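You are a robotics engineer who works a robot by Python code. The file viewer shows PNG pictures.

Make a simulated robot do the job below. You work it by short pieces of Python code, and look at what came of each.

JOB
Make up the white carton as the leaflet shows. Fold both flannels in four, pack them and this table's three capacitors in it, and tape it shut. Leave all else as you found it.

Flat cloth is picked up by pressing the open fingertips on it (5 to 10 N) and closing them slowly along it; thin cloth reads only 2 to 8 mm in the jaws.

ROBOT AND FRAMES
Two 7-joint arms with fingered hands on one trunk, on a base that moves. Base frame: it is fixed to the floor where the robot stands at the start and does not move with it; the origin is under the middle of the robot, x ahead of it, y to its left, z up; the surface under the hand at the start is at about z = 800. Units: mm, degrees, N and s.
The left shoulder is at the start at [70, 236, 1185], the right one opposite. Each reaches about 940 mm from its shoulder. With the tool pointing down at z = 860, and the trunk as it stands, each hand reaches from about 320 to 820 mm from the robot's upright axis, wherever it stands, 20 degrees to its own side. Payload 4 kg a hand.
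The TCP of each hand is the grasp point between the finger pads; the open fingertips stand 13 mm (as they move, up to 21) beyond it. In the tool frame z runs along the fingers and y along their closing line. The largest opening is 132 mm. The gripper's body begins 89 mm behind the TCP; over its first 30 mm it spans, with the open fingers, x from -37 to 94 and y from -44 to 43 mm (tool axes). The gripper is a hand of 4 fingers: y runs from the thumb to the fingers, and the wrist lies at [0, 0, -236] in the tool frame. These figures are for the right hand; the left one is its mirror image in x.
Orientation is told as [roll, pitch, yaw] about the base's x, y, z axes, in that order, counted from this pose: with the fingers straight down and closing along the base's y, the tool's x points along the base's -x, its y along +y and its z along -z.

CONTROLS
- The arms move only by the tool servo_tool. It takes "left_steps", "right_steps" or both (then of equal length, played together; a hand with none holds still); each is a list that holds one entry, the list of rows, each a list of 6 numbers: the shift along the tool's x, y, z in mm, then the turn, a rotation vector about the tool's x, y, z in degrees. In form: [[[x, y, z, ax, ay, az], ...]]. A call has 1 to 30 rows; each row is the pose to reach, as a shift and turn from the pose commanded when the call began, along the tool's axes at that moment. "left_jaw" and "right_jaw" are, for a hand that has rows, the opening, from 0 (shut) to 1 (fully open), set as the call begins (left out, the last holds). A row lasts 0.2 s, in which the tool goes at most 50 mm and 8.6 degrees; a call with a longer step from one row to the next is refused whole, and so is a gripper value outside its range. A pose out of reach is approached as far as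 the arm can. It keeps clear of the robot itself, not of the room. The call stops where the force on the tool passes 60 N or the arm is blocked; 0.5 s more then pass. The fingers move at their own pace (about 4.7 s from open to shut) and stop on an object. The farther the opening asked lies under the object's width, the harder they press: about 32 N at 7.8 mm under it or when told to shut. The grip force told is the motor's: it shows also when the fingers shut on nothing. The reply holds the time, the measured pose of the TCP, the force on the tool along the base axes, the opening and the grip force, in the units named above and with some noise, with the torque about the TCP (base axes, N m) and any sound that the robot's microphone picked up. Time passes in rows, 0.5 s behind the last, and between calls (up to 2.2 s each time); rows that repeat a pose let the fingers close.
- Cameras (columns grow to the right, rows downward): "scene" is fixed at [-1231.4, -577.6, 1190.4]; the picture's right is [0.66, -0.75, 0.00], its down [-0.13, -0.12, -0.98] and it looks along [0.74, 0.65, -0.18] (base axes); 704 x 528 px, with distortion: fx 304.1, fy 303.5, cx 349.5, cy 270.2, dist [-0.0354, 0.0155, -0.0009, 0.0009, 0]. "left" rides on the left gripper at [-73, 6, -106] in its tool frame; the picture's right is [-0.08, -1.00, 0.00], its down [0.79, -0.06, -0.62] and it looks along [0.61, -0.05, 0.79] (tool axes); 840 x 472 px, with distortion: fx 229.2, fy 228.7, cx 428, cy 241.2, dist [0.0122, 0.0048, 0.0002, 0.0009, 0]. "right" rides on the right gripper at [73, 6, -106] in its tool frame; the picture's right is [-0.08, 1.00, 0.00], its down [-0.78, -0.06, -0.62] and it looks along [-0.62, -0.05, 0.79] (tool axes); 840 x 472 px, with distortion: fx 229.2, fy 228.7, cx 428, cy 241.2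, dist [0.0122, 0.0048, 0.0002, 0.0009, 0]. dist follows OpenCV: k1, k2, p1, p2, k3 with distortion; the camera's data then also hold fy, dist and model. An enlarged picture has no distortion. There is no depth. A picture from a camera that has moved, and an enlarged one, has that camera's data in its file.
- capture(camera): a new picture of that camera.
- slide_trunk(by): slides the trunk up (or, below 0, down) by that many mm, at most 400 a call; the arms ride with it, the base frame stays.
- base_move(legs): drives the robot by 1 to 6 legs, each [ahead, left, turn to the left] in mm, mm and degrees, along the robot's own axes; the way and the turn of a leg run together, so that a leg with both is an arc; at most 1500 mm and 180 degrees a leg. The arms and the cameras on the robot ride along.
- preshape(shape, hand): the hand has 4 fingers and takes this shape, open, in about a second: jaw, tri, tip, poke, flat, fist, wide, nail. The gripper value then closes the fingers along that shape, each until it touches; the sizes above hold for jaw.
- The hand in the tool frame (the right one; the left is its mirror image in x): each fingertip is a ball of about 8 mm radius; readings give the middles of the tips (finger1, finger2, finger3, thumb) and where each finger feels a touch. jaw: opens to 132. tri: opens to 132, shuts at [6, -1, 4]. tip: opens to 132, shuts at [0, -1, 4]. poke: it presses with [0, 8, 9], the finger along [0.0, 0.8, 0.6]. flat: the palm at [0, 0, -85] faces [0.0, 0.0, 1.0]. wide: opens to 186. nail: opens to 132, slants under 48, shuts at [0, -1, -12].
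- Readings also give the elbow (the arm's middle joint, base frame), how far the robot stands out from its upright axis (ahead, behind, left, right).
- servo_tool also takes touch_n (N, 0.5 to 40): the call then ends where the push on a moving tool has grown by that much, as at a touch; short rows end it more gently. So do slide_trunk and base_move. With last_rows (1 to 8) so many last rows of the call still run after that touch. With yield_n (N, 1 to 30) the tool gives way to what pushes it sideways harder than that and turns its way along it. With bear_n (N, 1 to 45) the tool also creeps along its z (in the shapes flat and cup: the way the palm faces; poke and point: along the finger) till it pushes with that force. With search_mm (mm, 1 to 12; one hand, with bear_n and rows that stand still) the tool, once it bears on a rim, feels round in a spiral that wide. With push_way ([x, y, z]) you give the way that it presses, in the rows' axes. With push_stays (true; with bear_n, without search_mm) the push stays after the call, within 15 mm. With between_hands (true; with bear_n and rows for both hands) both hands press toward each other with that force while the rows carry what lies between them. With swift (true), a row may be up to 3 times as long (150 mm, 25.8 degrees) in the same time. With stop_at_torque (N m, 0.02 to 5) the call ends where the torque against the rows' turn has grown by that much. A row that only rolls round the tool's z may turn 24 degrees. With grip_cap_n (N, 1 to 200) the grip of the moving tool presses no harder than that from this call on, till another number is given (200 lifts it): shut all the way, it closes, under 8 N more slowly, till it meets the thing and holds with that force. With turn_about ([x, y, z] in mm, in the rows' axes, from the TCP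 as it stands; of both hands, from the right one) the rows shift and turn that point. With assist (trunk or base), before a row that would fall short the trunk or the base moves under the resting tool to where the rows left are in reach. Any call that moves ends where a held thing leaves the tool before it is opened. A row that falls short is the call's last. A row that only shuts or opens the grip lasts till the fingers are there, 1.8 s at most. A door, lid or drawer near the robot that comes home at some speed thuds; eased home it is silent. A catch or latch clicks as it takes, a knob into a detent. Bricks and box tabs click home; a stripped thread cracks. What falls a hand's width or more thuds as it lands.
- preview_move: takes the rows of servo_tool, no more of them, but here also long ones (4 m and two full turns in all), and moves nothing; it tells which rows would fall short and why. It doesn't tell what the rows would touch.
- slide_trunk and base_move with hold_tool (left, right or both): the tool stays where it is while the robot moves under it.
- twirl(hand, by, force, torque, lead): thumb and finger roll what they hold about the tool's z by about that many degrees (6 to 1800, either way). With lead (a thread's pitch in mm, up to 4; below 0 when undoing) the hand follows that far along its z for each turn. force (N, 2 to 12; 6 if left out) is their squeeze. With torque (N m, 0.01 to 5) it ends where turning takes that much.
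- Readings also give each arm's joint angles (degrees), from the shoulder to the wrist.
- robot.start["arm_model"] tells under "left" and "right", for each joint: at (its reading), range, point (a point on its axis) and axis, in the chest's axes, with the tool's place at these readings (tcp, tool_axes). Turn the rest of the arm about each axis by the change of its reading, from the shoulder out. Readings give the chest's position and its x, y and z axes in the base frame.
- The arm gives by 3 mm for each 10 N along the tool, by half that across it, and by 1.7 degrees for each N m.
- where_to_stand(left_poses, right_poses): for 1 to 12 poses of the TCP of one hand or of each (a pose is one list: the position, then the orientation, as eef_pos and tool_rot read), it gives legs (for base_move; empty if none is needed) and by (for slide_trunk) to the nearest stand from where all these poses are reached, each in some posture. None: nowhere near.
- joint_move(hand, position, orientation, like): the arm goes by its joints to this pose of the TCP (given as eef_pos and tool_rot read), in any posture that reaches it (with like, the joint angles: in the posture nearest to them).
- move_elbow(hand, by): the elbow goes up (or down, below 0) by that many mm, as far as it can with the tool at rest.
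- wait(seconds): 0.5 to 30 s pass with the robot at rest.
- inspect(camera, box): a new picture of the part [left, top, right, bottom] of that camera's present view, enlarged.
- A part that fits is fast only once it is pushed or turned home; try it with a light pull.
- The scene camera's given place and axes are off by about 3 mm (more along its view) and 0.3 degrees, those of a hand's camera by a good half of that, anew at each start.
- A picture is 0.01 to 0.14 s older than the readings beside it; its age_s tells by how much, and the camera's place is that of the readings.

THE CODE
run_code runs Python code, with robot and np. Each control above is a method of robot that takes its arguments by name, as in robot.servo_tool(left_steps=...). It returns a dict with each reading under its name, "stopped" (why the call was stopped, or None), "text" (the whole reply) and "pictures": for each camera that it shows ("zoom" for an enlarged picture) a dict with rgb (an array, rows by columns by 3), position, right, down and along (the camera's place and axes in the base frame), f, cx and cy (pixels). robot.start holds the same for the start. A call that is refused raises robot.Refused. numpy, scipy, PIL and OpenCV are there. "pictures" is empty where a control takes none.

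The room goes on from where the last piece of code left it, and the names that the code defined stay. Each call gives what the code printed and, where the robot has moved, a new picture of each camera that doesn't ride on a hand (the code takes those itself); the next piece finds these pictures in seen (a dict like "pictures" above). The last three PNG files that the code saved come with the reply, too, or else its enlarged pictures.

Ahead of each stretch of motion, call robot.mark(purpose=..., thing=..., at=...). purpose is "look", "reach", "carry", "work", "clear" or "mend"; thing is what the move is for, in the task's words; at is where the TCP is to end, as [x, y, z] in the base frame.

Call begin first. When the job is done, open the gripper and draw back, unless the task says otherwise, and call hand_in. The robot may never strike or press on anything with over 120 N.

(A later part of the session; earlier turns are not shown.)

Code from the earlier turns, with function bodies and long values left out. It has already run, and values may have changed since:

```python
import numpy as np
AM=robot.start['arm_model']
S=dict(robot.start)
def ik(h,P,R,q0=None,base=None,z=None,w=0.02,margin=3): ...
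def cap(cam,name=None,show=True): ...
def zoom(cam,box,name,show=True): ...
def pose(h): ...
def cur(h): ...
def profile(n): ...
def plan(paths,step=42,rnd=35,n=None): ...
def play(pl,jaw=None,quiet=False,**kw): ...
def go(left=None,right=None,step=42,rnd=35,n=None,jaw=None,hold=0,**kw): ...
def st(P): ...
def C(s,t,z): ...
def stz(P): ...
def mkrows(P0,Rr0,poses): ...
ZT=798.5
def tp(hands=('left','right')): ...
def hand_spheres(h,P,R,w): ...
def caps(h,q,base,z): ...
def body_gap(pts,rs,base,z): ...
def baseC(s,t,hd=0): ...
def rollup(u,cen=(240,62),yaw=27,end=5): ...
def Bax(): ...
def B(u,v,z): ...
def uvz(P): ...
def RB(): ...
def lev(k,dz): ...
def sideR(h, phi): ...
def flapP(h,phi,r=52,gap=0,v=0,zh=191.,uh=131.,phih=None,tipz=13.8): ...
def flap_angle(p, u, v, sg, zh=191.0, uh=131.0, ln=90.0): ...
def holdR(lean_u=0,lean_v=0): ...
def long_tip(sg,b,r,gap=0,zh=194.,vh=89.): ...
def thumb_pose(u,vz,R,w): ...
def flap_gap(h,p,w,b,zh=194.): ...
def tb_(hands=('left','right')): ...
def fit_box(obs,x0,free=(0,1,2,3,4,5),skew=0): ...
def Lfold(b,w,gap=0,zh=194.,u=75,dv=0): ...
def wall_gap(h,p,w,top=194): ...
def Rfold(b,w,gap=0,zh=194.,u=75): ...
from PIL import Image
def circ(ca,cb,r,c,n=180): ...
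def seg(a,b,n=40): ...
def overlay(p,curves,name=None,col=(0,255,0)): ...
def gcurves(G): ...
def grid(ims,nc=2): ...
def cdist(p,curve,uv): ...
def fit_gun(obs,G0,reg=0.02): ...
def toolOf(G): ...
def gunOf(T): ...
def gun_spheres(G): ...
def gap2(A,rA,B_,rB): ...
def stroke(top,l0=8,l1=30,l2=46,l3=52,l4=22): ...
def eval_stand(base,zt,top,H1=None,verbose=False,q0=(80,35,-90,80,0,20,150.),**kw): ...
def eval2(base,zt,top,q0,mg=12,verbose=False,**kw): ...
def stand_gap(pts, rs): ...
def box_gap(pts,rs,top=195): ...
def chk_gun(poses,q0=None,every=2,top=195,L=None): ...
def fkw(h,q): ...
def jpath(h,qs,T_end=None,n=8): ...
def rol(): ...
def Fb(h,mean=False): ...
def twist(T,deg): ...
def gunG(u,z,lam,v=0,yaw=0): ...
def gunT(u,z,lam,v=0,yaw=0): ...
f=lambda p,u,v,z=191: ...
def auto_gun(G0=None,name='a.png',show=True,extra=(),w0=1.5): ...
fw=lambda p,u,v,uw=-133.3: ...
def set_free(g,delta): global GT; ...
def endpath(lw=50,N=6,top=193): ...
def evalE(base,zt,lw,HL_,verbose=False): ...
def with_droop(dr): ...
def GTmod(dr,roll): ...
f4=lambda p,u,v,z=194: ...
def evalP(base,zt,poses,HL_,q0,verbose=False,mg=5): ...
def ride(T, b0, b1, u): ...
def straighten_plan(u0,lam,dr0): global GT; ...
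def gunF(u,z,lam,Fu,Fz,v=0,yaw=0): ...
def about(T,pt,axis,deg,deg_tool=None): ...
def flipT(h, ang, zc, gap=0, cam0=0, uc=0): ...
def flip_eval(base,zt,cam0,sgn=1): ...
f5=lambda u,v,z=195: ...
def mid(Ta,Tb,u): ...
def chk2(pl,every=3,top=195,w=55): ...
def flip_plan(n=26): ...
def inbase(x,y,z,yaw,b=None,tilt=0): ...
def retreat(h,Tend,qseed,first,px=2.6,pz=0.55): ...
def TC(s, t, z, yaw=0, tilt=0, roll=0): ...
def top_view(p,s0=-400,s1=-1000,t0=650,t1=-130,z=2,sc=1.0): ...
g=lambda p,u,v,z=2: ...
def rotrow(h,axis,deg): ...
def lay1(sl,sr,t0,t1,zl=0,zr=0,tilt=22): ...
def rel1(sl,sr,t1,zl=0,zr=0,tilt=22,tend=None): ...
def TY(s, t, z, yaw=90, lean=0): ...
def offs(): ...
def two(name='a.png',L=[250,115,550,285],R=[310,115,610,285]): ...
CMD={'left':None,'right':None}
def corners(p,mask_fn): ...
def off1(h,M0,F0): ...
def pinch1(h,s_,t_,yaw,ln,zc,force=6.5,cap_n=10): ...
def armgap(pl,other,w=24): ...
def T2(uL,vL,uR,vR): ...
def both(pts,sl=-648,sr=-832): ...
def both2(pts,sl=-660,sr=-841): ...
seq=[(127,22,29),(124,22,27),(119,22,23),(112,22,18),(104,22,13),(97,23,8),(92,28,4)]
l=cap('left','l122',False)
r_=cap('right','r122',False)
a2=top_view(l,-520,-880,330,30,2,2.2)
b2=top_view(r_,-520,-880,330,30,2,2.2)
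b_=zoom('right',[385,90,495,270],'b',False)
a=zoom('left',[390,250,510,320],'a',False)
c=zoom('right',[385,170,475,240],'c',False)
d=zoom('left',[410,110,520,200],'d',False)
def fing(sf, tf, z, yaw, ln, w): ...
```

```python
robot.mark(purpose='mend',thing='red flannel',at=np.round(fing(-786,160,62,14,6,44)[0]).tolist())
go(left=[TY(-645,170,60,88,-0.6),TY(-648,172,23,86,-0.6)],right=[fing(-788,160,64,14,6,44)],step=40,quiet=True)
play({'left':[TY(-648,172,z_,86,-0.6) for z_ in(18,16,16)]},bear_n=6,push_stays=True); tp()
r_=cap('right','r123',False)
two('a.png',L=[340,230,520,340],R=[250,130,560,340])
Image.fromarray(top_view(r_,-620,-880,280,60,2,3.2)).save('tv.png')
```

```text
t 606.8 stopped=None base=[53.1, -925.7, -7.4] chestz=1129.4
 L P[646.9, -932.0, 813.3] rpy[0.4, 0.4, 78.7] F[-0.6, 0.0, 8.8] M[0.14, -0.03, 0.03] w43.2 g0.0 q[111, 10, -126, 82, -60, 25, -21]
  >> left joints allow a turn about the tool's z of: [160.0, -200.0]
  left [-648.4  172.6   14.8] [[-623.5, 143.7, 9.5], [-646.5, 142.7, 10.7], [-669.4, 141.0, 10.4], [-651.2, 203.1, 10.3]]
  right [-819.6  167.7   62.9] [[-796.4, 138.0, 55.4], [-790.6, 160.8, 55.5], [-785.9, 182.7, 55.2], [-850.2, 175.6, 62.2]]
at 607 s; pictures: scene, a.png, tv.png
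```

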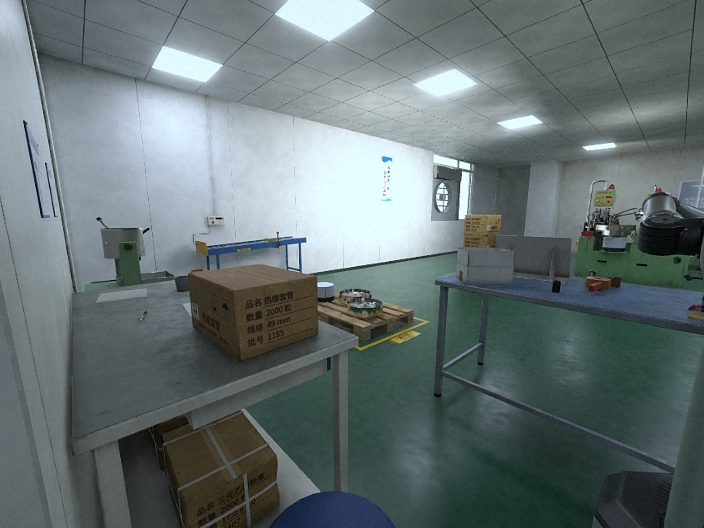

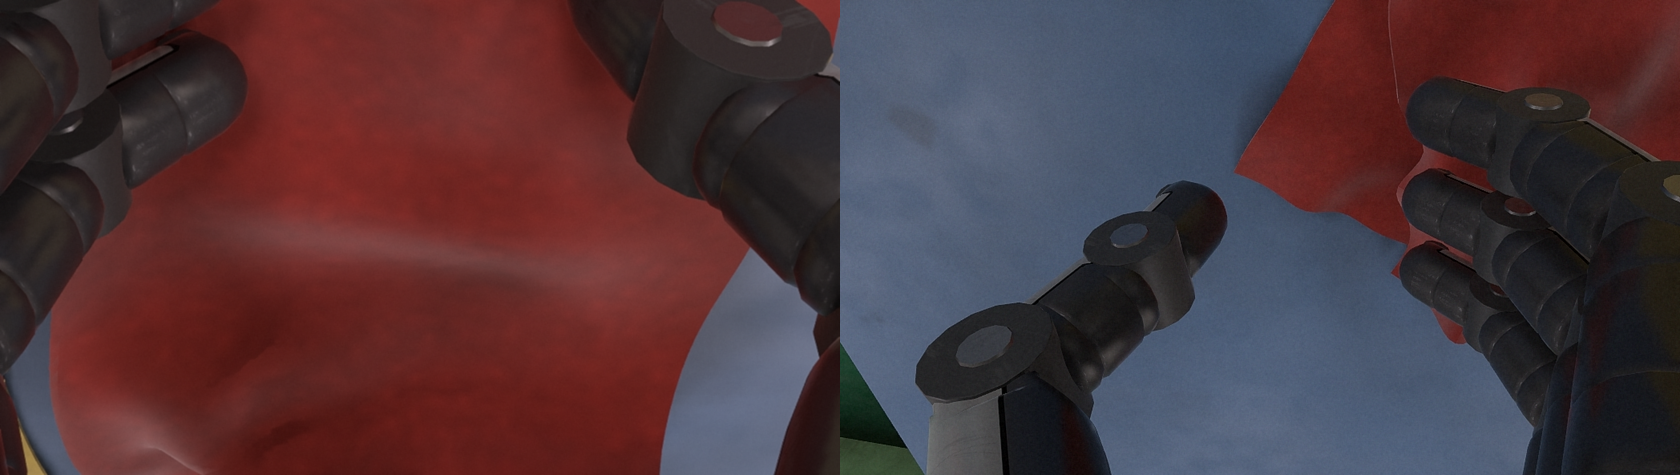

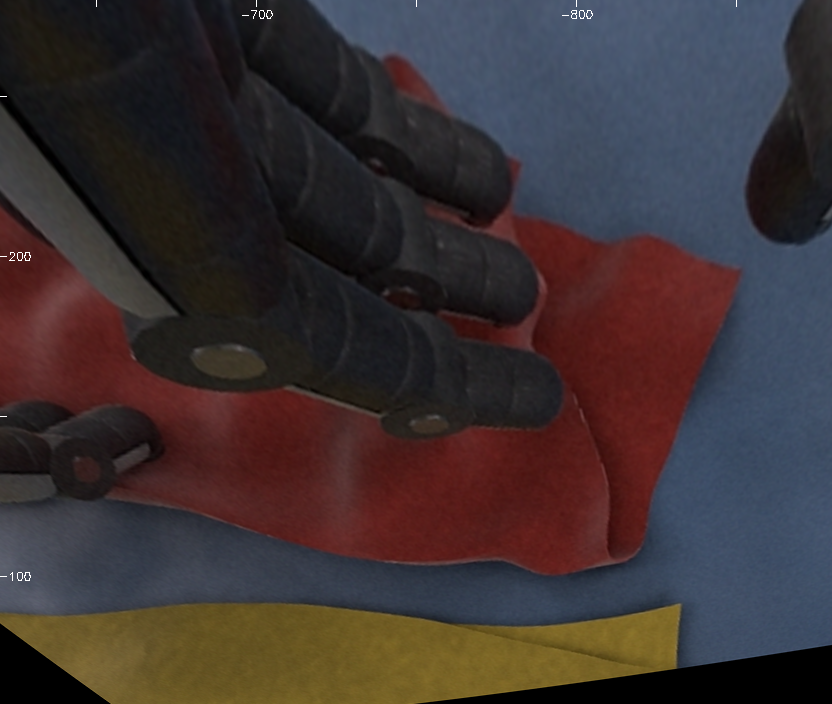

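```python
robot.mark(purpose='mend',thing='red flannel',at=np.round(fing(-815,137,20,-22,6,44)[0]).tolist())
CMD['right']=None
go(right=[fing(-789,157,40,14,6,44),fing(-786,157,27,14,6,44)],n=3,quiet=True)
play({'right':[fing(-786,157,z_,14,6,44) for z_ in(22.5,20.5,20.5)]},bear_n=3,quiet=True); tp(['right']); print(S['right_force'])
zc=stz(pose('right')[0])[2]
piv=np.array([-763,103.]); v0=np.array([-786,157.])-piv
rows=[]
for a_ in np.linspace(4,36,8):
    c_,s_=np.cos(np.radians(a_)),np.sin(np.radians(a_))
    v=np.array([c_*v0[0]-s_*v0[1],s_*v0[0]+c_*v0[1]]); p_=piv+v
    rows.append(fing(p_[0],p_[1],zc-1,14-a_,6,44))
print(p_)
play({'right':rows},bear_n=3); tp(['right'])
r_=cap('right','r124',False)
two('a.png',L=[340,230,520,360],R=[250,100,600,340])
Image.fromarray(top_view(r_,-620,-880,280,60,2,3.2)).save('tv.png')
```

```text
right [-817.5  166.    19.7] [[-794.8, 137.1, 11.7], [-790.3, 158.6, 11.7], [-785.2, 181.0, 12.4], [-848.1, 174.0, 19.1]]
[0.0, 0.0, 7.3]
[-813.3  133.2]
t 611.2 stopped=None base=[53.1, -925.7, -7.4] chestz=1129.1
 R P[570.4, -1119.7, 819.1] rpy[-6.1, 0.0, -29.0] F[0.8, 0.6, 1.8] M[0.06, -0.05, 0.01] w43.6 g0.1 q[107, 19, -115, 93, -76, 15, 93]
  >> right joints allow a turn about the tool's z of: [80.0, -280.0]
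  right [-844.3  120.4   20.6] [[-808.6, 110.1, 12.1], [-817.9, 130.2, 12.5], [-825.5, 153.0, 10.6], [-873.8, 109.1, 20.2]]
at 611 s; pictures: scene, a.png, tv.png
```

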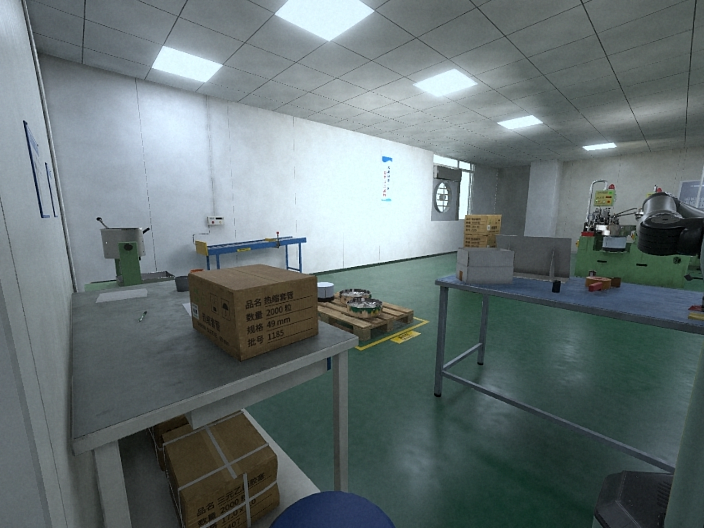

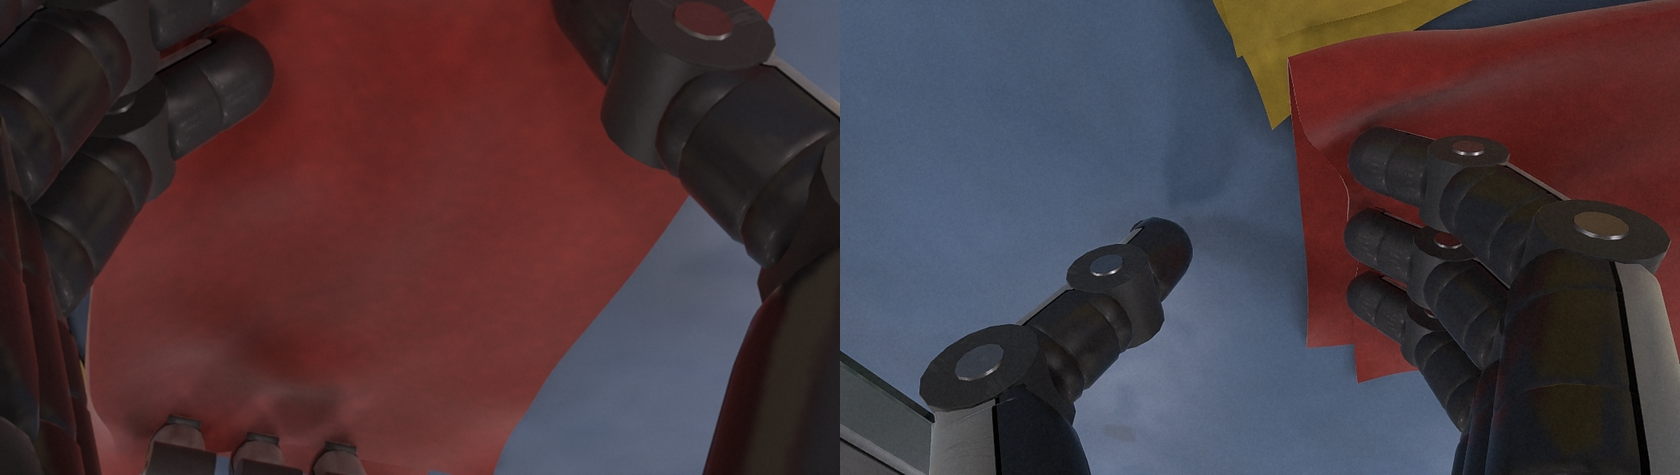

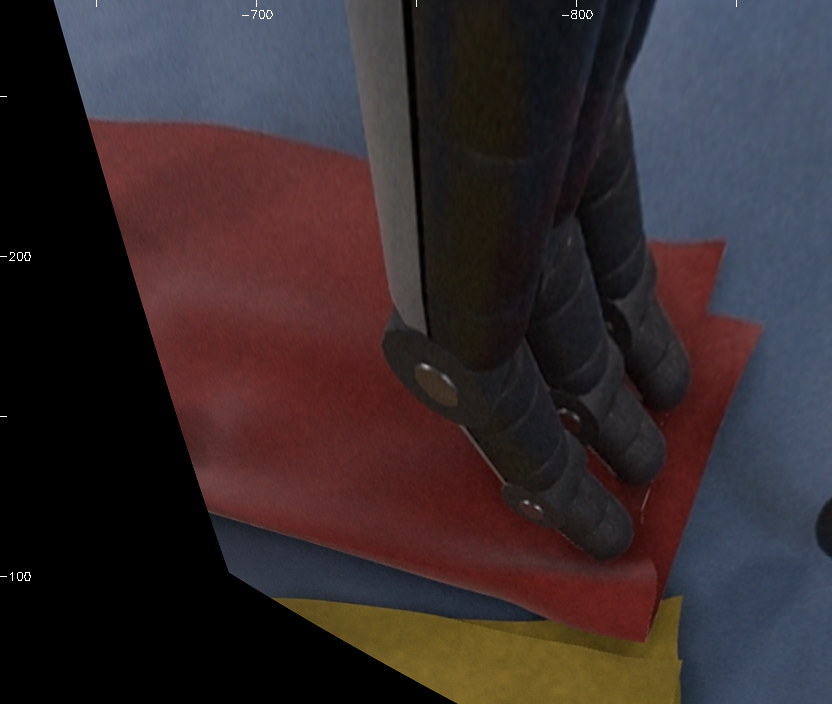

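```python
CMD['left']=None; CMD['right']=None
def fingL(sf,tf,z,yaw,ln,w): return fing(sf,tf,z,yaw,ln,w)
tgtL=fing(-709,30,62,178,6,48)
robot.mark(purpose='reach',thing='yellow flannel',at=np.round(tgtL[0]).tolist())
pl=plan({'left':[TY(-648,170,50,90,0),TY(-655,100,85,135,3),tgtL],'right':[TY(-846,122,55,-22,6),TY(-905,170,110,-12,0)]},step=40)
r=robot.preview_move(left_steps=[mkrows(*cur('left'),pl['left'])],right_steps=[mkrows(*cur('right'),pl['right'])]); print(len(pl['left']),r['text'].split('\n')[0])
```

```text
16 every row is in reach
at 611 s; pictures: scene
```

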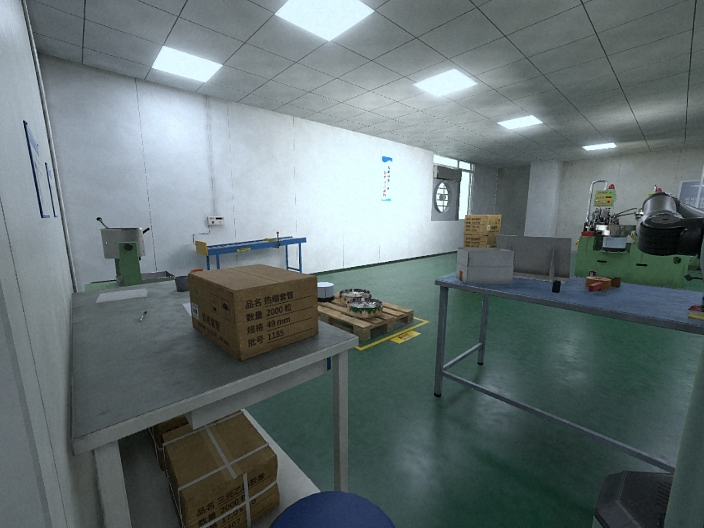

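```python
play(pl,jaw={'left':48/132,'right':48/132})
l=cap('left','l125',False); r_=cap('right','r125',False)
Image.fromarray(grid([l['rgb'],r_['rgb']])).save('a.png')
a2=top_view(l,-520,-920,280,-140,2,2.0); b2=top_view(r_,-520,-920,280,-140,2,2.0)
Image.fromarray(grid([a2,b2])).save('tv.png')
```

```text
t 615.6 stopped=None base=[53.1, -925.7, -7.4] chestz=1129.5
 L P[503.2, -939.4, 859.0] rpy[-5.9, -0.3, 170.6] F[0.4, -0.2, -0.2] M[0.02, 0.05, 0.03] w47.6 g0.1 q[117, 11, -114, 110, -70, 20, 94]
 R P[612.2, -1185.9, 908.1] rpy[-0.5, -0.1, -19.5] F[-0.1, -0.1, 0.2] M[0.01, -0.01, 0.0] w47.2 g0.1 q[121, 25, -123, 89, -72, 27, 72]
  >> left joints allow a turn about the tool's z of: [280.0, -80.0] | right joints allow a turn about the tool's z of: [100.0, -250.0]
at 616 s; pictures: scene, a.png, tv.png
```

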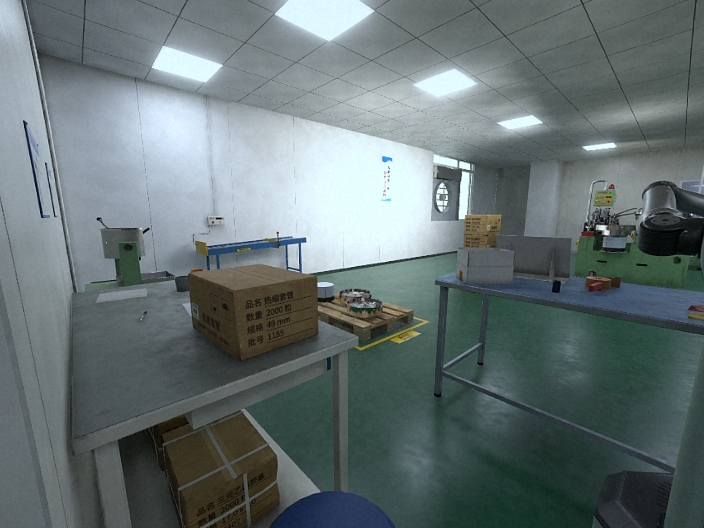

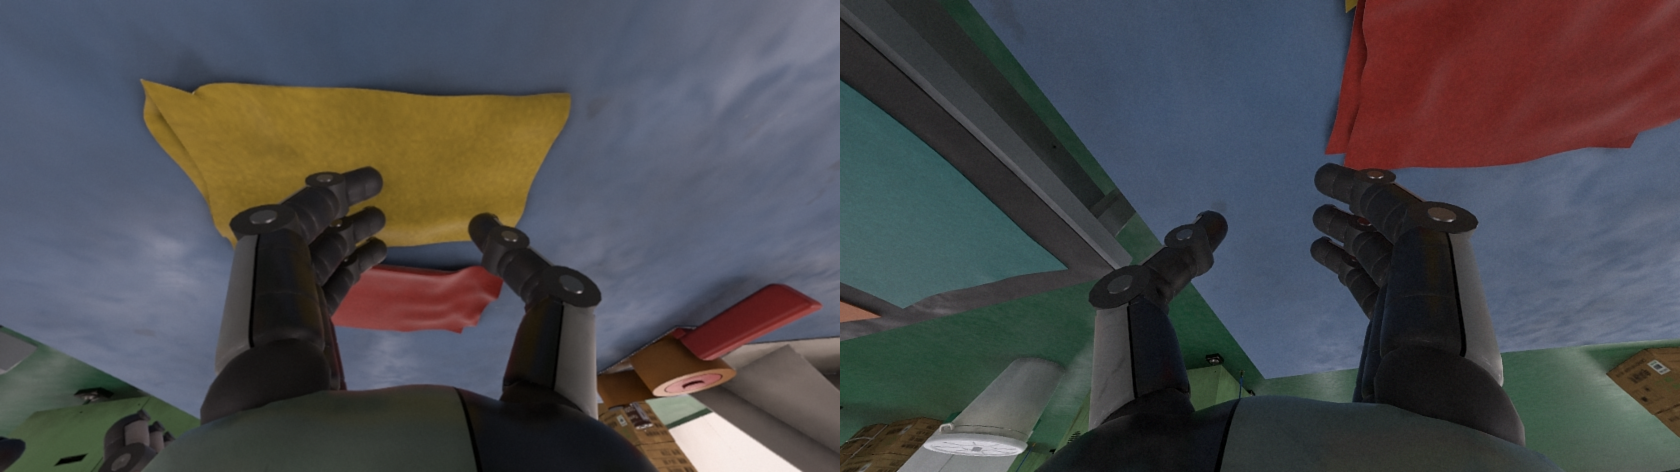

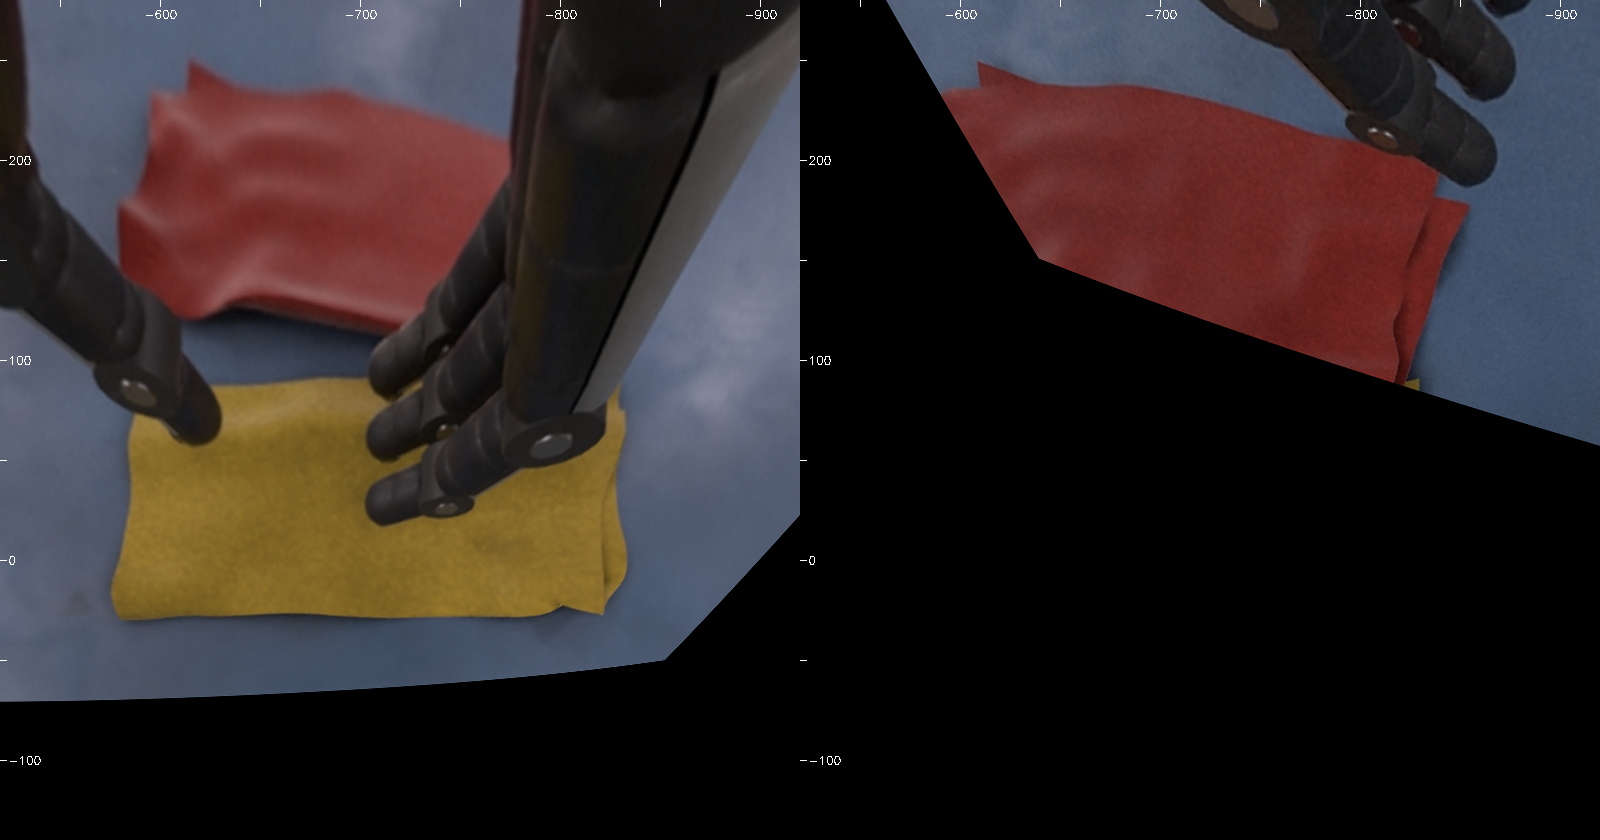

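```python
def chain(h,Ts,base,z,q=None,verbose=True):
    q=np.array(S[h+'_joint angles'] if q is None else q,float); out=[]
    for T in Ts:
        q,e,er=ik(h,*T,q0=q,base=base,z=z); a_,ra=caps(h,q,base,z); 
        out.append((round(e+3*er),round(body_gap(a_[5:],ra[5:],base,z)),round(a_[6][2]-ZT),q.round().astype(int).tolist()))
    return out
print(AM['left']['range'])
for bt in(-560,-600,-640):
  for z_ in(1129,1200):
    b=baseC(-650,bt,0); print('base',bt,z_)
    Ts=[TY(-500,-100,80,90,15),TY(-500,-150,30,90,35),TY(-500,-160,-18,90,45),TY(-500,-135,5,90,45),TY(-500,-125,70,90,20),TY(-500,-90,105,90,0),TY(-500,-20,70,90,-18),TY(-500,20,22,90,-30),TY(-500,50,25,90,-10)]
    for o in chain('left',Ts,b,z_,q=[117,15,-120,100,-65,20,0]): print('   ',o)
```

```text
[[-66.0, 170.0], [-23.0, 147.0], [-147.0, 147.0], [2.0, 144.0], [-84.0, 84.0], [-115.0, 115.0], [-172.0, 172.0]]
base -560 1129
    (0, 198, 496, [126, 33, -121, 131, -64, 1, 3])
    (45, 119, 431, [110, 21, -118, 141, -81, -27, 31])
    (38, 59, 415, [109, -18, -144, 141, -81, -45, 76])
    (34, 81, 436, [112, -6, -139, 141, -81, -46, 64])
    (0, 160, 510, [128, 31, -125, 139, -62, -8, 12])
    (0, 217, 514, [128, 29, -124, 116, -64, 24, -7])
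    (0, 180, 479, [119, 11, -138, 81, -64, 51, -29])
    (22, 167, 384, [103, -1, -144, 47, -81, 64, -55])
    (0, 184, 417, [108, 10, -130, 64, -70, 39, -38])
base -560 1200
    (0, 202, 528, [117, 31, -127, 129, -60, -10, 2])
    (5, 83, 437, [99, 18, -129, 141, -81, -51, 38])
    (22, 60, 401, [94, 5, -144, 136, -81, -66, 54])
    (10, 73, 432, [99, 2, -144, 137, -81, -62, 57])
    (0, 160, 519, [115, 29, -127, 136, -62, -20, 10])
    (0, 222, 532, [117, 30, -123, 116, -63, 14, -8])
    (0, 189, 495, [109, 13, -134, 77, -65, 43, -30])
    (21, 166, 392, [92, -3, -144, 37, -81, 61, -58])
    (0, 189, 436, [99, 10, -128, 60, -68, 33, -40])
base -600 1129
    (0, 223, 492, [124, 32, -123, 123, -63, 2, -3])
    (9, 128, 407, [106, 30, -115, 141, -81, -36, 22])
    (3, 80, 415, [108, -2, -143, 141, -81, -56, 61])
    (0, 104, 448, [113, 8, -139, 141, -72, -53, 43])
    (0, 194, 504, [127, 31, -126, 132, -60, -6, 5])
    (0, 210, 510, [127, 26, -125, 108, -64, 26, -13])
    (0, 167, 464, [116, 5, -144, 68, -63, 59, -35])
    (44, 166, 371, [101, -2, -144, 40, -81, 63, -58])
    (0, 169, 382, [102, 0, -136, 42, -76, 48, -52])
base -600 1200
    (0, 222, 525, [116, 30, -127, 121, -58, -7, -4])
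    (0, 120, 475, [106, 21, -134, 136, -64, -48, 21])
    (2, 82, 402, [94, 4, -144, 131, -81, -66, 52])
    (0, 104, 442, [101, 8, -143, 132, -70, -62, 39])
    (0, 199, 522, [116, 29, -129, 129, -58, -17, 3])
    (0, 214, 534, [117, 27, -126, 107, -62, 17, -13])
    (0, 175, 490, [109, 5, -143, 66, -59, 53, -32])
    (45, 166, 391, [92, -3, -144, 34, -77, 60, -56])
    (0, 170, 403, [94, -1, -136, 36, -72, 45, -51])
base -640 1129
    (0, 219, 489, [123, 30, -124, 115, -61, 5, -9])
    (0, 160, 462, [117, 27, -129, 136, -62, -34, 13])
    (0, 119, 406, [106, 16, -136, 136, -71, -57, 32])
    (0, 143, 428, [110, 21, -134, 134, -65, -52, 21])
    (0, 225, 478, [121, 32, -122, 124, -63, -5, -3])
    (0, 207, 487, [121, 25, -122, 97, -69, 26, -21])
    (6, 161, 410, [107, -2, -144, 44, -81, 62, -56])
    (68, 166, 364, [100, -2, -144, 35, -77, 62, -56])
    (17, 162, 359, [99, -5, -144, 30, -72, 56, -54])
base -640 1200
    (0, 218, 523, [116, 28, -128, 113, -56, -3, -9])
    (0, 160, 478, [107, 25, -134, 130, -56, -44, 8])
    (0, 119, 404, [94, 19, -137, 127, -61, -66, 17])
    (0, 143, 434, [99, 22, -137, 127, -56, -61, 10])
    (0, 225, 507, [113, 30, -126, 121, -59, -15, -4])
    (0, 211, 519, [114, 25, -123, 97, -65, 19, -20])
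    (2, 164, 422, [97, -4, -144, 35, -80, 59, -58])
    (69, 166, 390, [92, -3, -144, 31, -71, 59, -53])
    (18, 162, 384, [91, -5, -144, 26, -66, 52, -51])
at 616 s; pictures: none, as the robot has not moved
```

```python
robot.mark(purpose='work',thing='yellow flannel',at=np.round(fing(-500,-26,19,88,6,48)[0]).tolist())
CMD['left']=None
pl0=plan({'left':[fing(-705,30,26,178,6,48)]},n=3); play(pl0,quiet=True)
play({'left':[fing(-705,30,z_,178,6,48) for z_ in(21,19.5,19.5)]},bear_n=3,quiet=True); tp(['left']); print(S['left_force'])
zc=stz(pose('left')[0])[2]
U=profile(18)[0]
def ypath(u):
    s_=np.interp(u,[0,.3,.7,1],[-705,-650,-555,-500]); t_=np.interp(u,[0,.25,.6,1],[30,8,-12,-26]); return fing(s_,t_,zc-0.5,178-90*u,6,48)
rows=[ypath(u) for u in U]
r=robot.preview_move(left_steps=[mkrows(*cur('left'),rows)]); print(r['text'].split('\n')[0])
if r['text'].startswith('every'):
    play({'left':rows},bear_n=3); tp(['left'])
    l=cap('left','l126')
    Image.fromarray(top_view(l,-380,-680,150,-220,2,2.2)).save('tv.png')
```

```text
left [-669.9   31.5   17.7] [[-700.5, 7.3, 8.9], [-699.7, 30.8, 9.7], [-700.9, 53.3, 9.2], [-636.2, 32.8, 17.2]]
[-0.8, 0.1, 4.2]
every row is in reach
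t 621.8 stopped=None base=[53.1, -925.7, -7.4] chestz=1129.6
 L P[501.6, -764.0, 816.9] rpy[-5.8, -0.3, 81.1] F[0.2, -1.2, 3.2] M[0.11, 0.1, 0.05] w48.0 g0.0 q[123, 43, -131, 132, -61, 0, -9]
  >> left joints allow a turn about the tool's z of: [160.0, -180.0]
  left [-500.1    7.3   18.4] [[-476.1, -23.6, 9.9], [-499.1, -24.0, 9.9], [-522.4, -24.3, 10.0], [-501.0, 41.0, 17.7]]
at 622 s; pictures: scene, l126.png, tv.png
```

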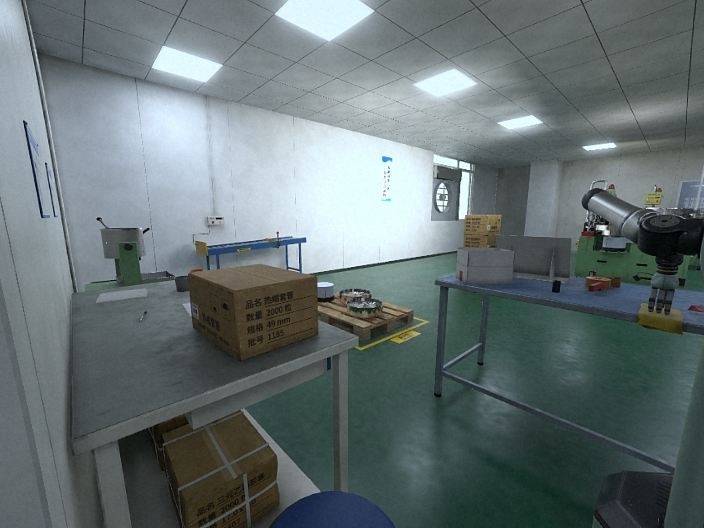

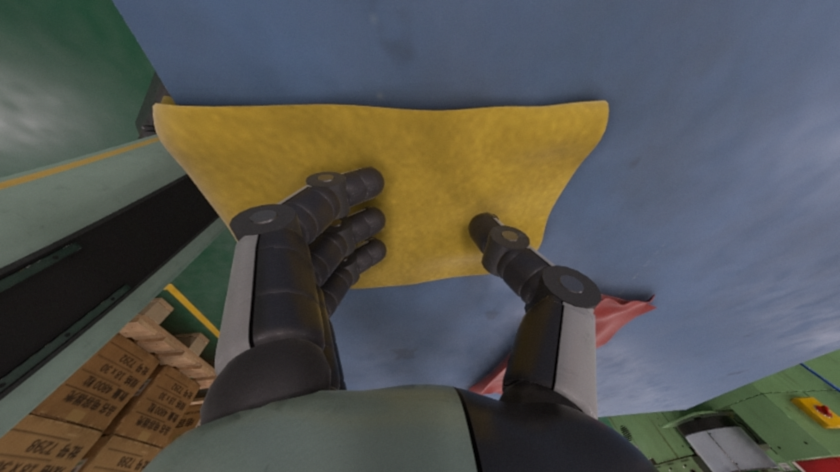

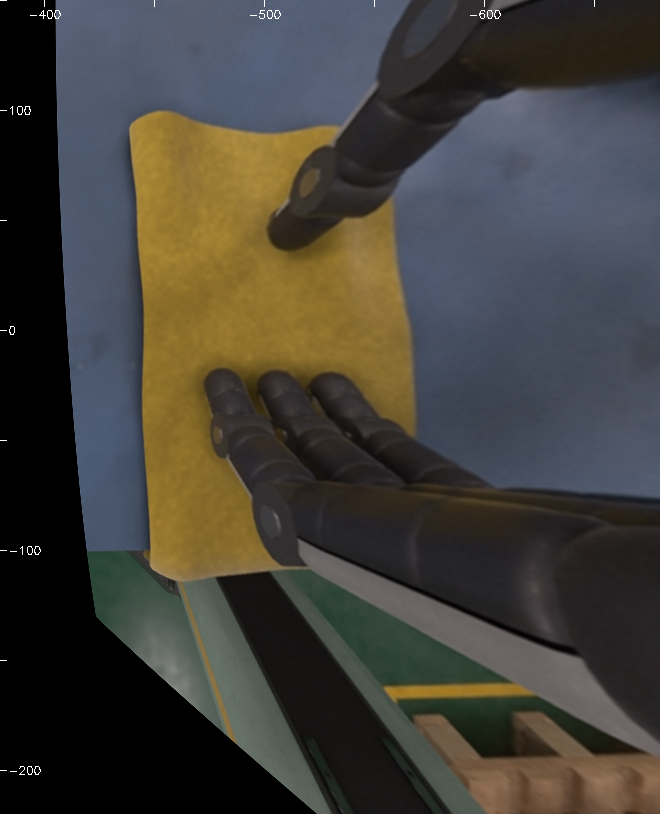

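```python
z=zoom('scene',[615,275,704,345],'z')
b_=zoom('left',[110,70,290,260],'b')
```

```text
at 622 s; pictures: z.png, b.png
```

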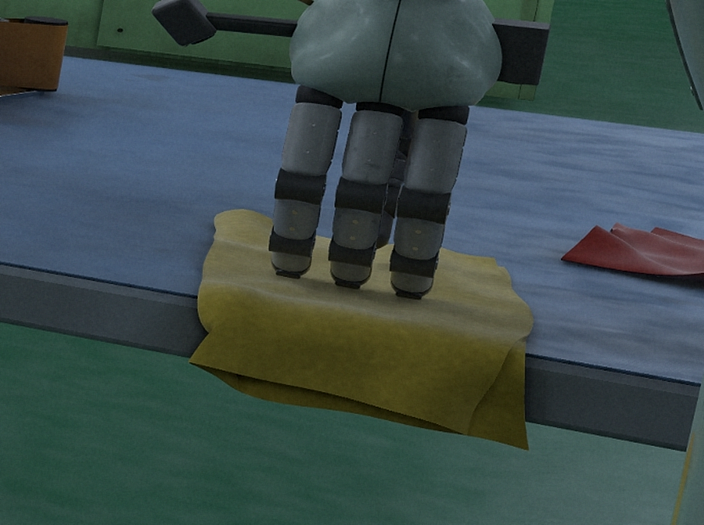

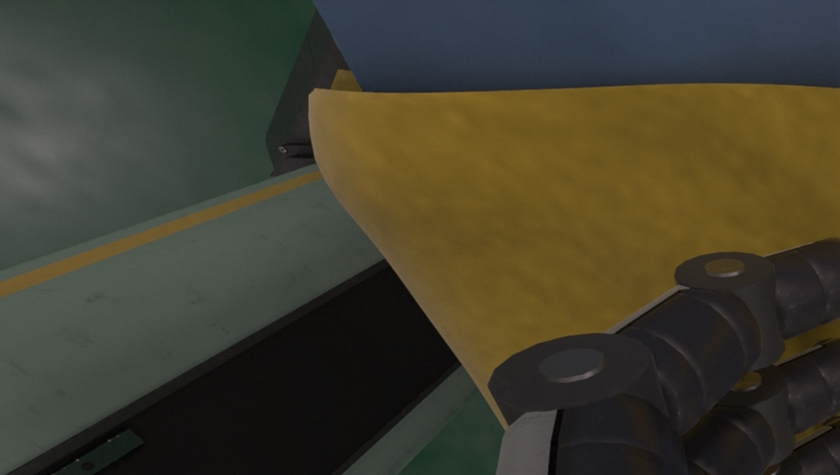

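```python
robot.mark(purpose='work',thing='yellow flannel',at=np.round(fing(-500,2,19,88,6,48)[0]).tolist())
zc=stz(pose('left')[0])[2]
play({'left':[fing(-500,t_,zc-0.5,88,6,48) for t_ in(-20,-10,-2,2)]},bear_n=3); tp(['left'])
z=zoom('scene',[615,275,704,345],'z')
l=cap('left','l127')
Image.fromarray(top_view(l,-380,-680,170,-200,2,2.2)).save('tv.png')
```

```text
t 623.6 stopped=None base=[53.1, -925.7, -7.4] chestz=1129.6
 L P[530.6, -769.2, 817.8] rpy[-6.0, 0.0, 80.6] F[-0.6, -0.1, 0.5] M[0.02, -0.06, 0.04] w48.4 g0.0 q[122, 42, -130, 127, -61, 2, -13]
  >> left joints allow a turn about the tool's z of: [160.0, -190.0]
  left [-501.6   36.7   19.3] [[-477.8, 5.8, 10.8], [-500.4, 5.4, 10.7], [-523.7, 4.9, 10.9], [-502.8, 70.4, 18.7]]
at 624 s; pictures: scene, z.png, l127.png, tv.png
```

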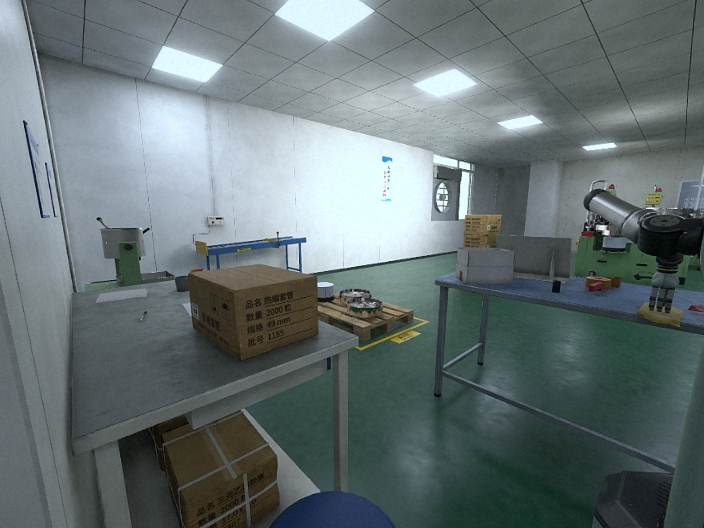

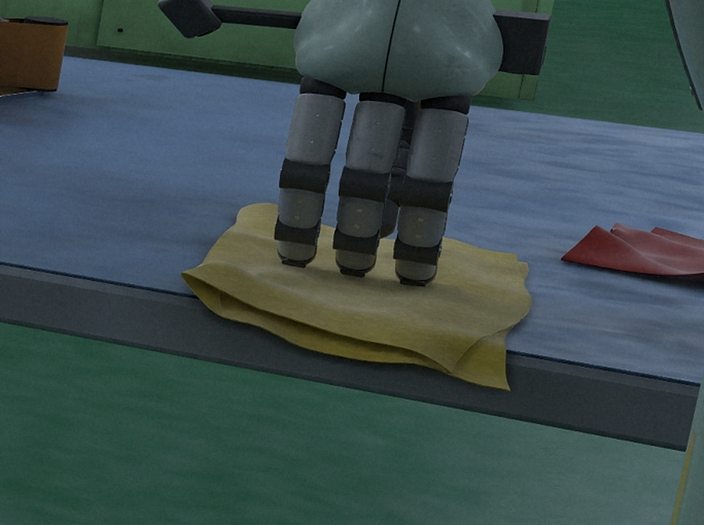

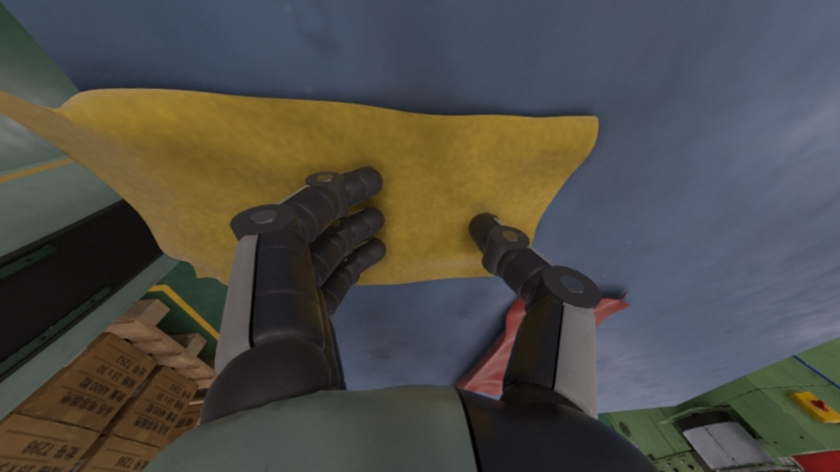

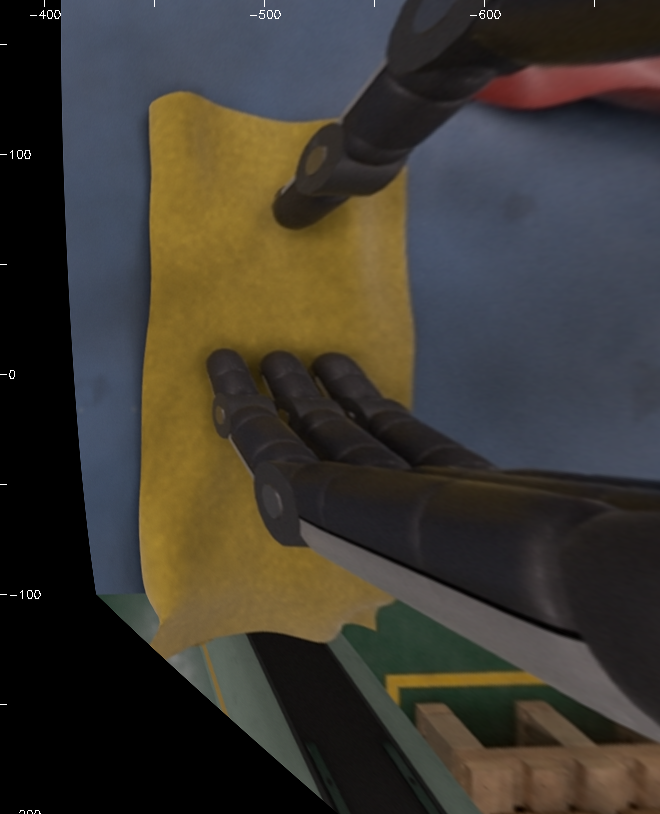

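```python
CMD['left']=None; CMD['right']=None
robot.mark(purpose='reach',thing='red flannel',at=np.round(fing(-712,162,21,-11,6,48)[0]).tolist())
pl=plan({'left':[TY(-501,34,50,88,6),TY(-500,25,100,90,6)],'right':[fing(-725,162,85,-11,5,48),fing(-712,162,50,-11,6,48),fing(-712,162,28,-11,6,48)]},step=36)
r=robot.preview_move(left_steps=[mkrows(*cur('left'),pl['left'])],right_steps=[mkrows(*cur('right'),pl['right'])]); print(r['text'].split('\n')[0])
assert r['text'].startswith('every')
play(pl,jaw={'left':52/132},quiet=True)
play({'right':[fing(-712,162,z_,-11,6,48) for z_ in(23,21,21)]},bear_n=3,quiet=True); tp(['right']); print(S['right_force'])
r_=cap('right','r128')
Image.fromarray(top_view(r_,-540,-900,280,20,2,2.2)).save('tv.png')
```

```text
every row is in reach
  right [-745.2  154.5   20.3] [[-709.7, 137.2, 12.6], [-713.6, 159.9, 13.0], [-718.7, 182.5, 12.1], [-777.5, 148.8, 19.0]]
[0.2, 0.4, 4.4]
at 628 s; pictures: scene, r128.png, tv.png
```

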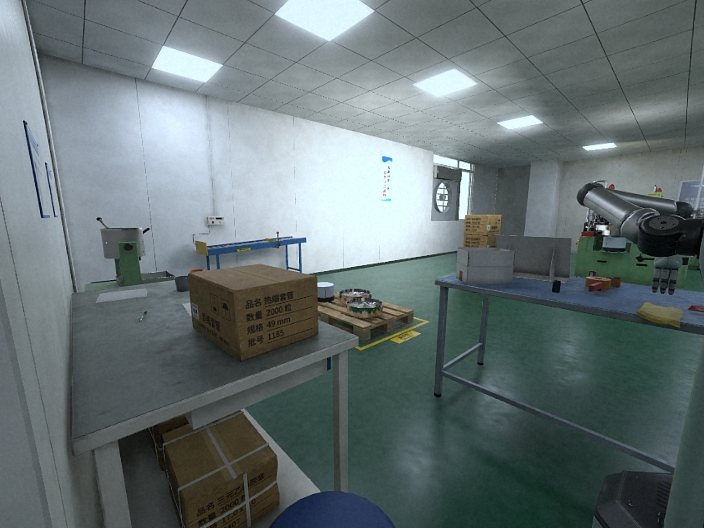

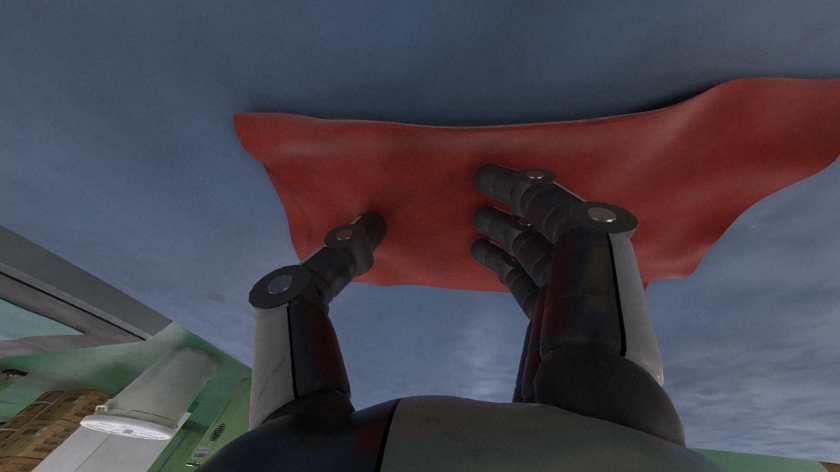

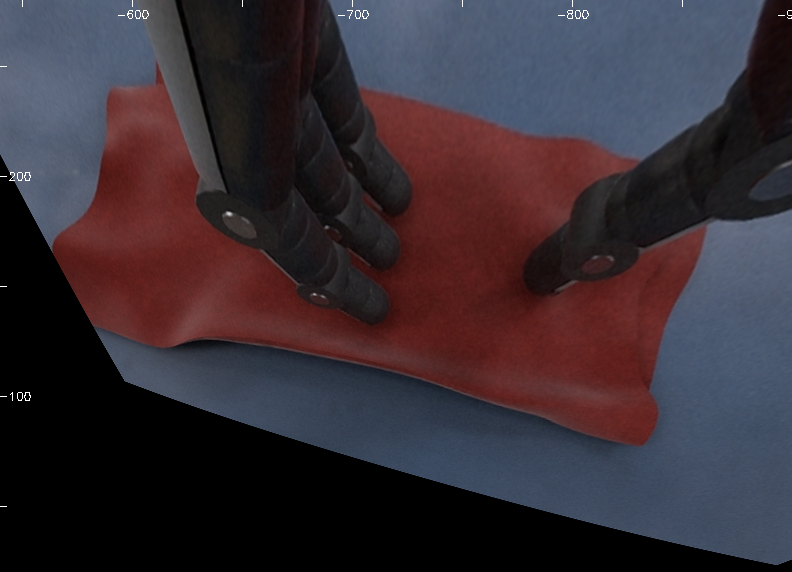

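```python
zc=stz(pose('right')[0])[2]
robot.mark(purpose='work',thing='red flannel',at=np.round(fing(-800,2,20,90,6,48)[0]).tolist())
U=profile(19)[0]
def rpath(u):
    s_=np.interp(u,[0,.3,.7,1],[-712,-758,-792,-800]); t_=np.interp(u,[0,.3,.7,1],[160,128,62,2]); return fing(s_,t_,zc-0.5,-11+101*min(1,u*1.06),6,48)
rows=[rpath(u) for u in U]
r=robot.preview_move(right_steps=[mkrows(*cur('right'),rows)]); print(r['text'].split('\n')[0])
if r['text'].startswith('every'):
    play({'right':rows},bear_n=3); tp(['right'])
    r_=cap('right','r129'); l=cap('left','l129',False)
    Image.fromarray(grid([top_view(l,-400,-900,170,-200,2,1.7),top_view(r_,-400,-900,170,-200,2,1.7)])).save('tv.png')
```

```text
every row is in reach
t 631.8 stopped=None base=[53.1, -925.7, -7.4] chestz=1128.7
 R P[493.3, -1065.6, 818.9] rpy[-5.5, 0.4, 82.8] F[0.7, -0.4, 5.2] M[0.14, 0.15, -0.01] w46.8 g0.1 q[121, 17, -127, 120, -54, 8, 7]
  >> right joints allow a turn about the tool's z of: [170.0, -180.0]
  right [-800.3   37.1   20.4] [[-823.6, 4.1, 12.5], [-801.0, 5.1, 13.0], [-777.5, 6.4, 11.0], [-799.8, 70.0, 19.2]]
at 632 s; pictures: scene, r129.png, tv.png
```

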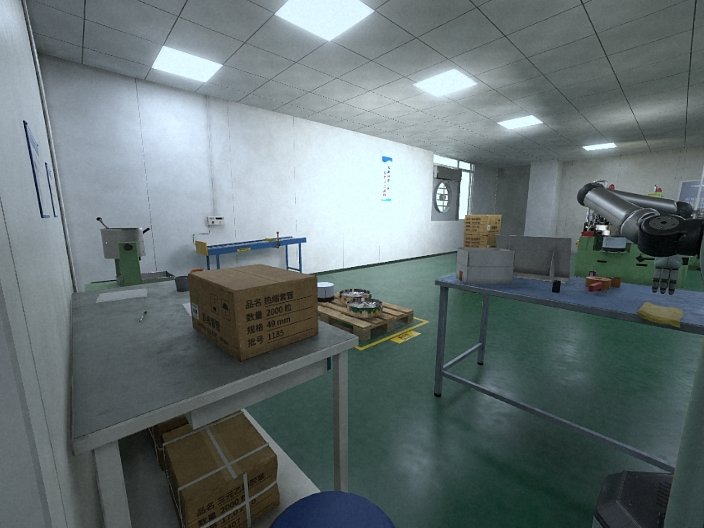

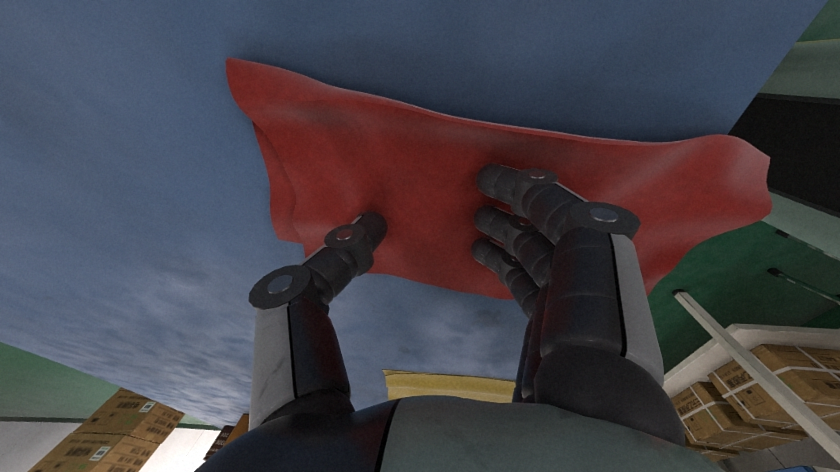

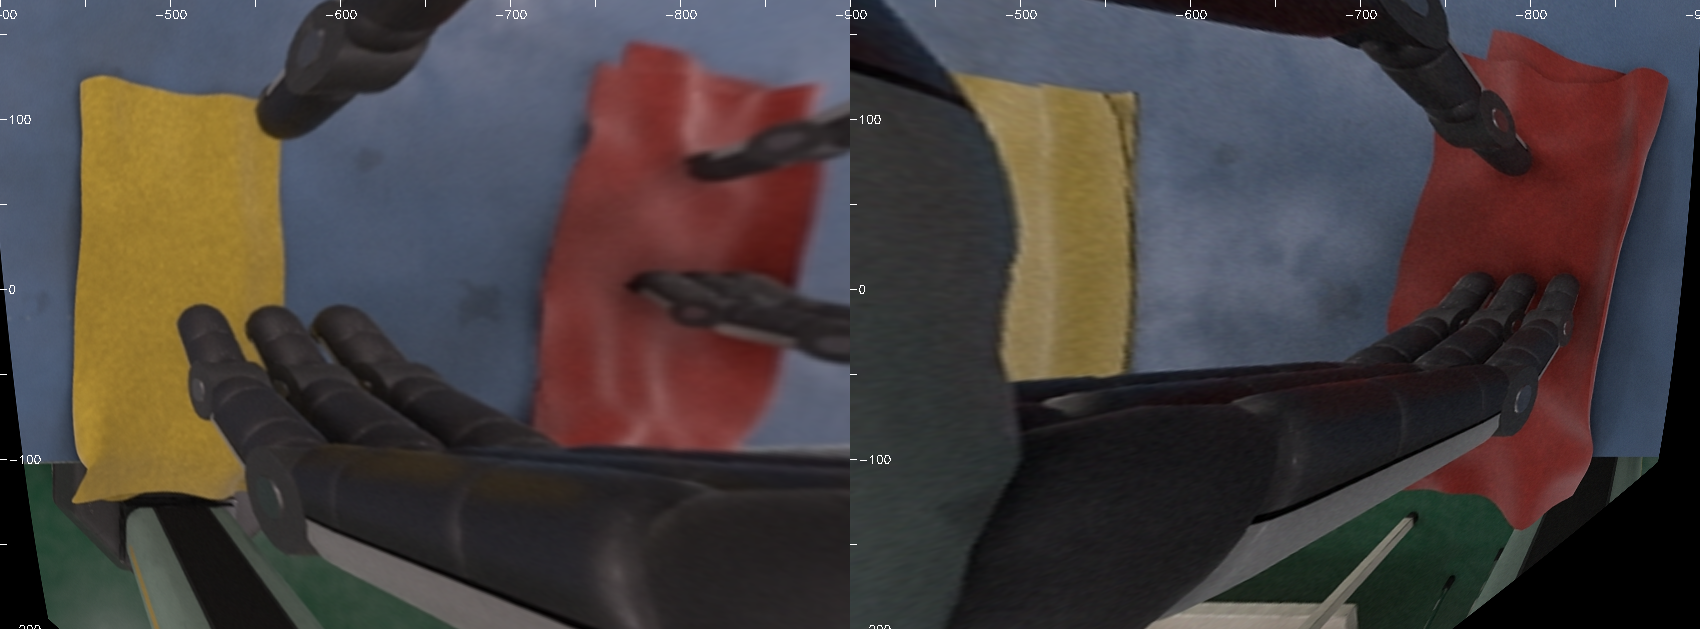

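```python
zc=stz(pose('right')[0])[2]
play({'right':[fing(-800,2,zc-0.8,y_,6,48) for y_ in(93,97,101,103.5)]},bear_n=3.5); tp(['right'])
r_=cap('right','r130'); l=cap('left','l130',False)
Image.fromarray(grid([top_view(l,-650,-900,170,-200,2,2.2),top_view(r_,-650,-900,170,-200,2,2.2)])).save('tv.png')
```

```text
t 633.3 stopped=None base=[53.1, -925.7, -7.4] chestz=1128.7
 R P[492.2, -1057.6, 819.2] rpy[-6.3, 0.1, 96.3] F[-0.9, 0.3, 3.8] M[0.02, 0.06, -0.02] w47.2 g0.0 q[122, 17, -127, 121, -52, 7, -6]
  >> right joints allow a turn about the tool's z of: [180.0, -170.0]
  right [-792.5   35.    20.7] [[-822.0, 9.9, 12.1], [-799.3, 4.6, 10.8], [-778.4, -1.9, 11.6], [-784.3, 66.8, 20.0]]
at 633 s; pictures: scene, r130.png, tv.png
```

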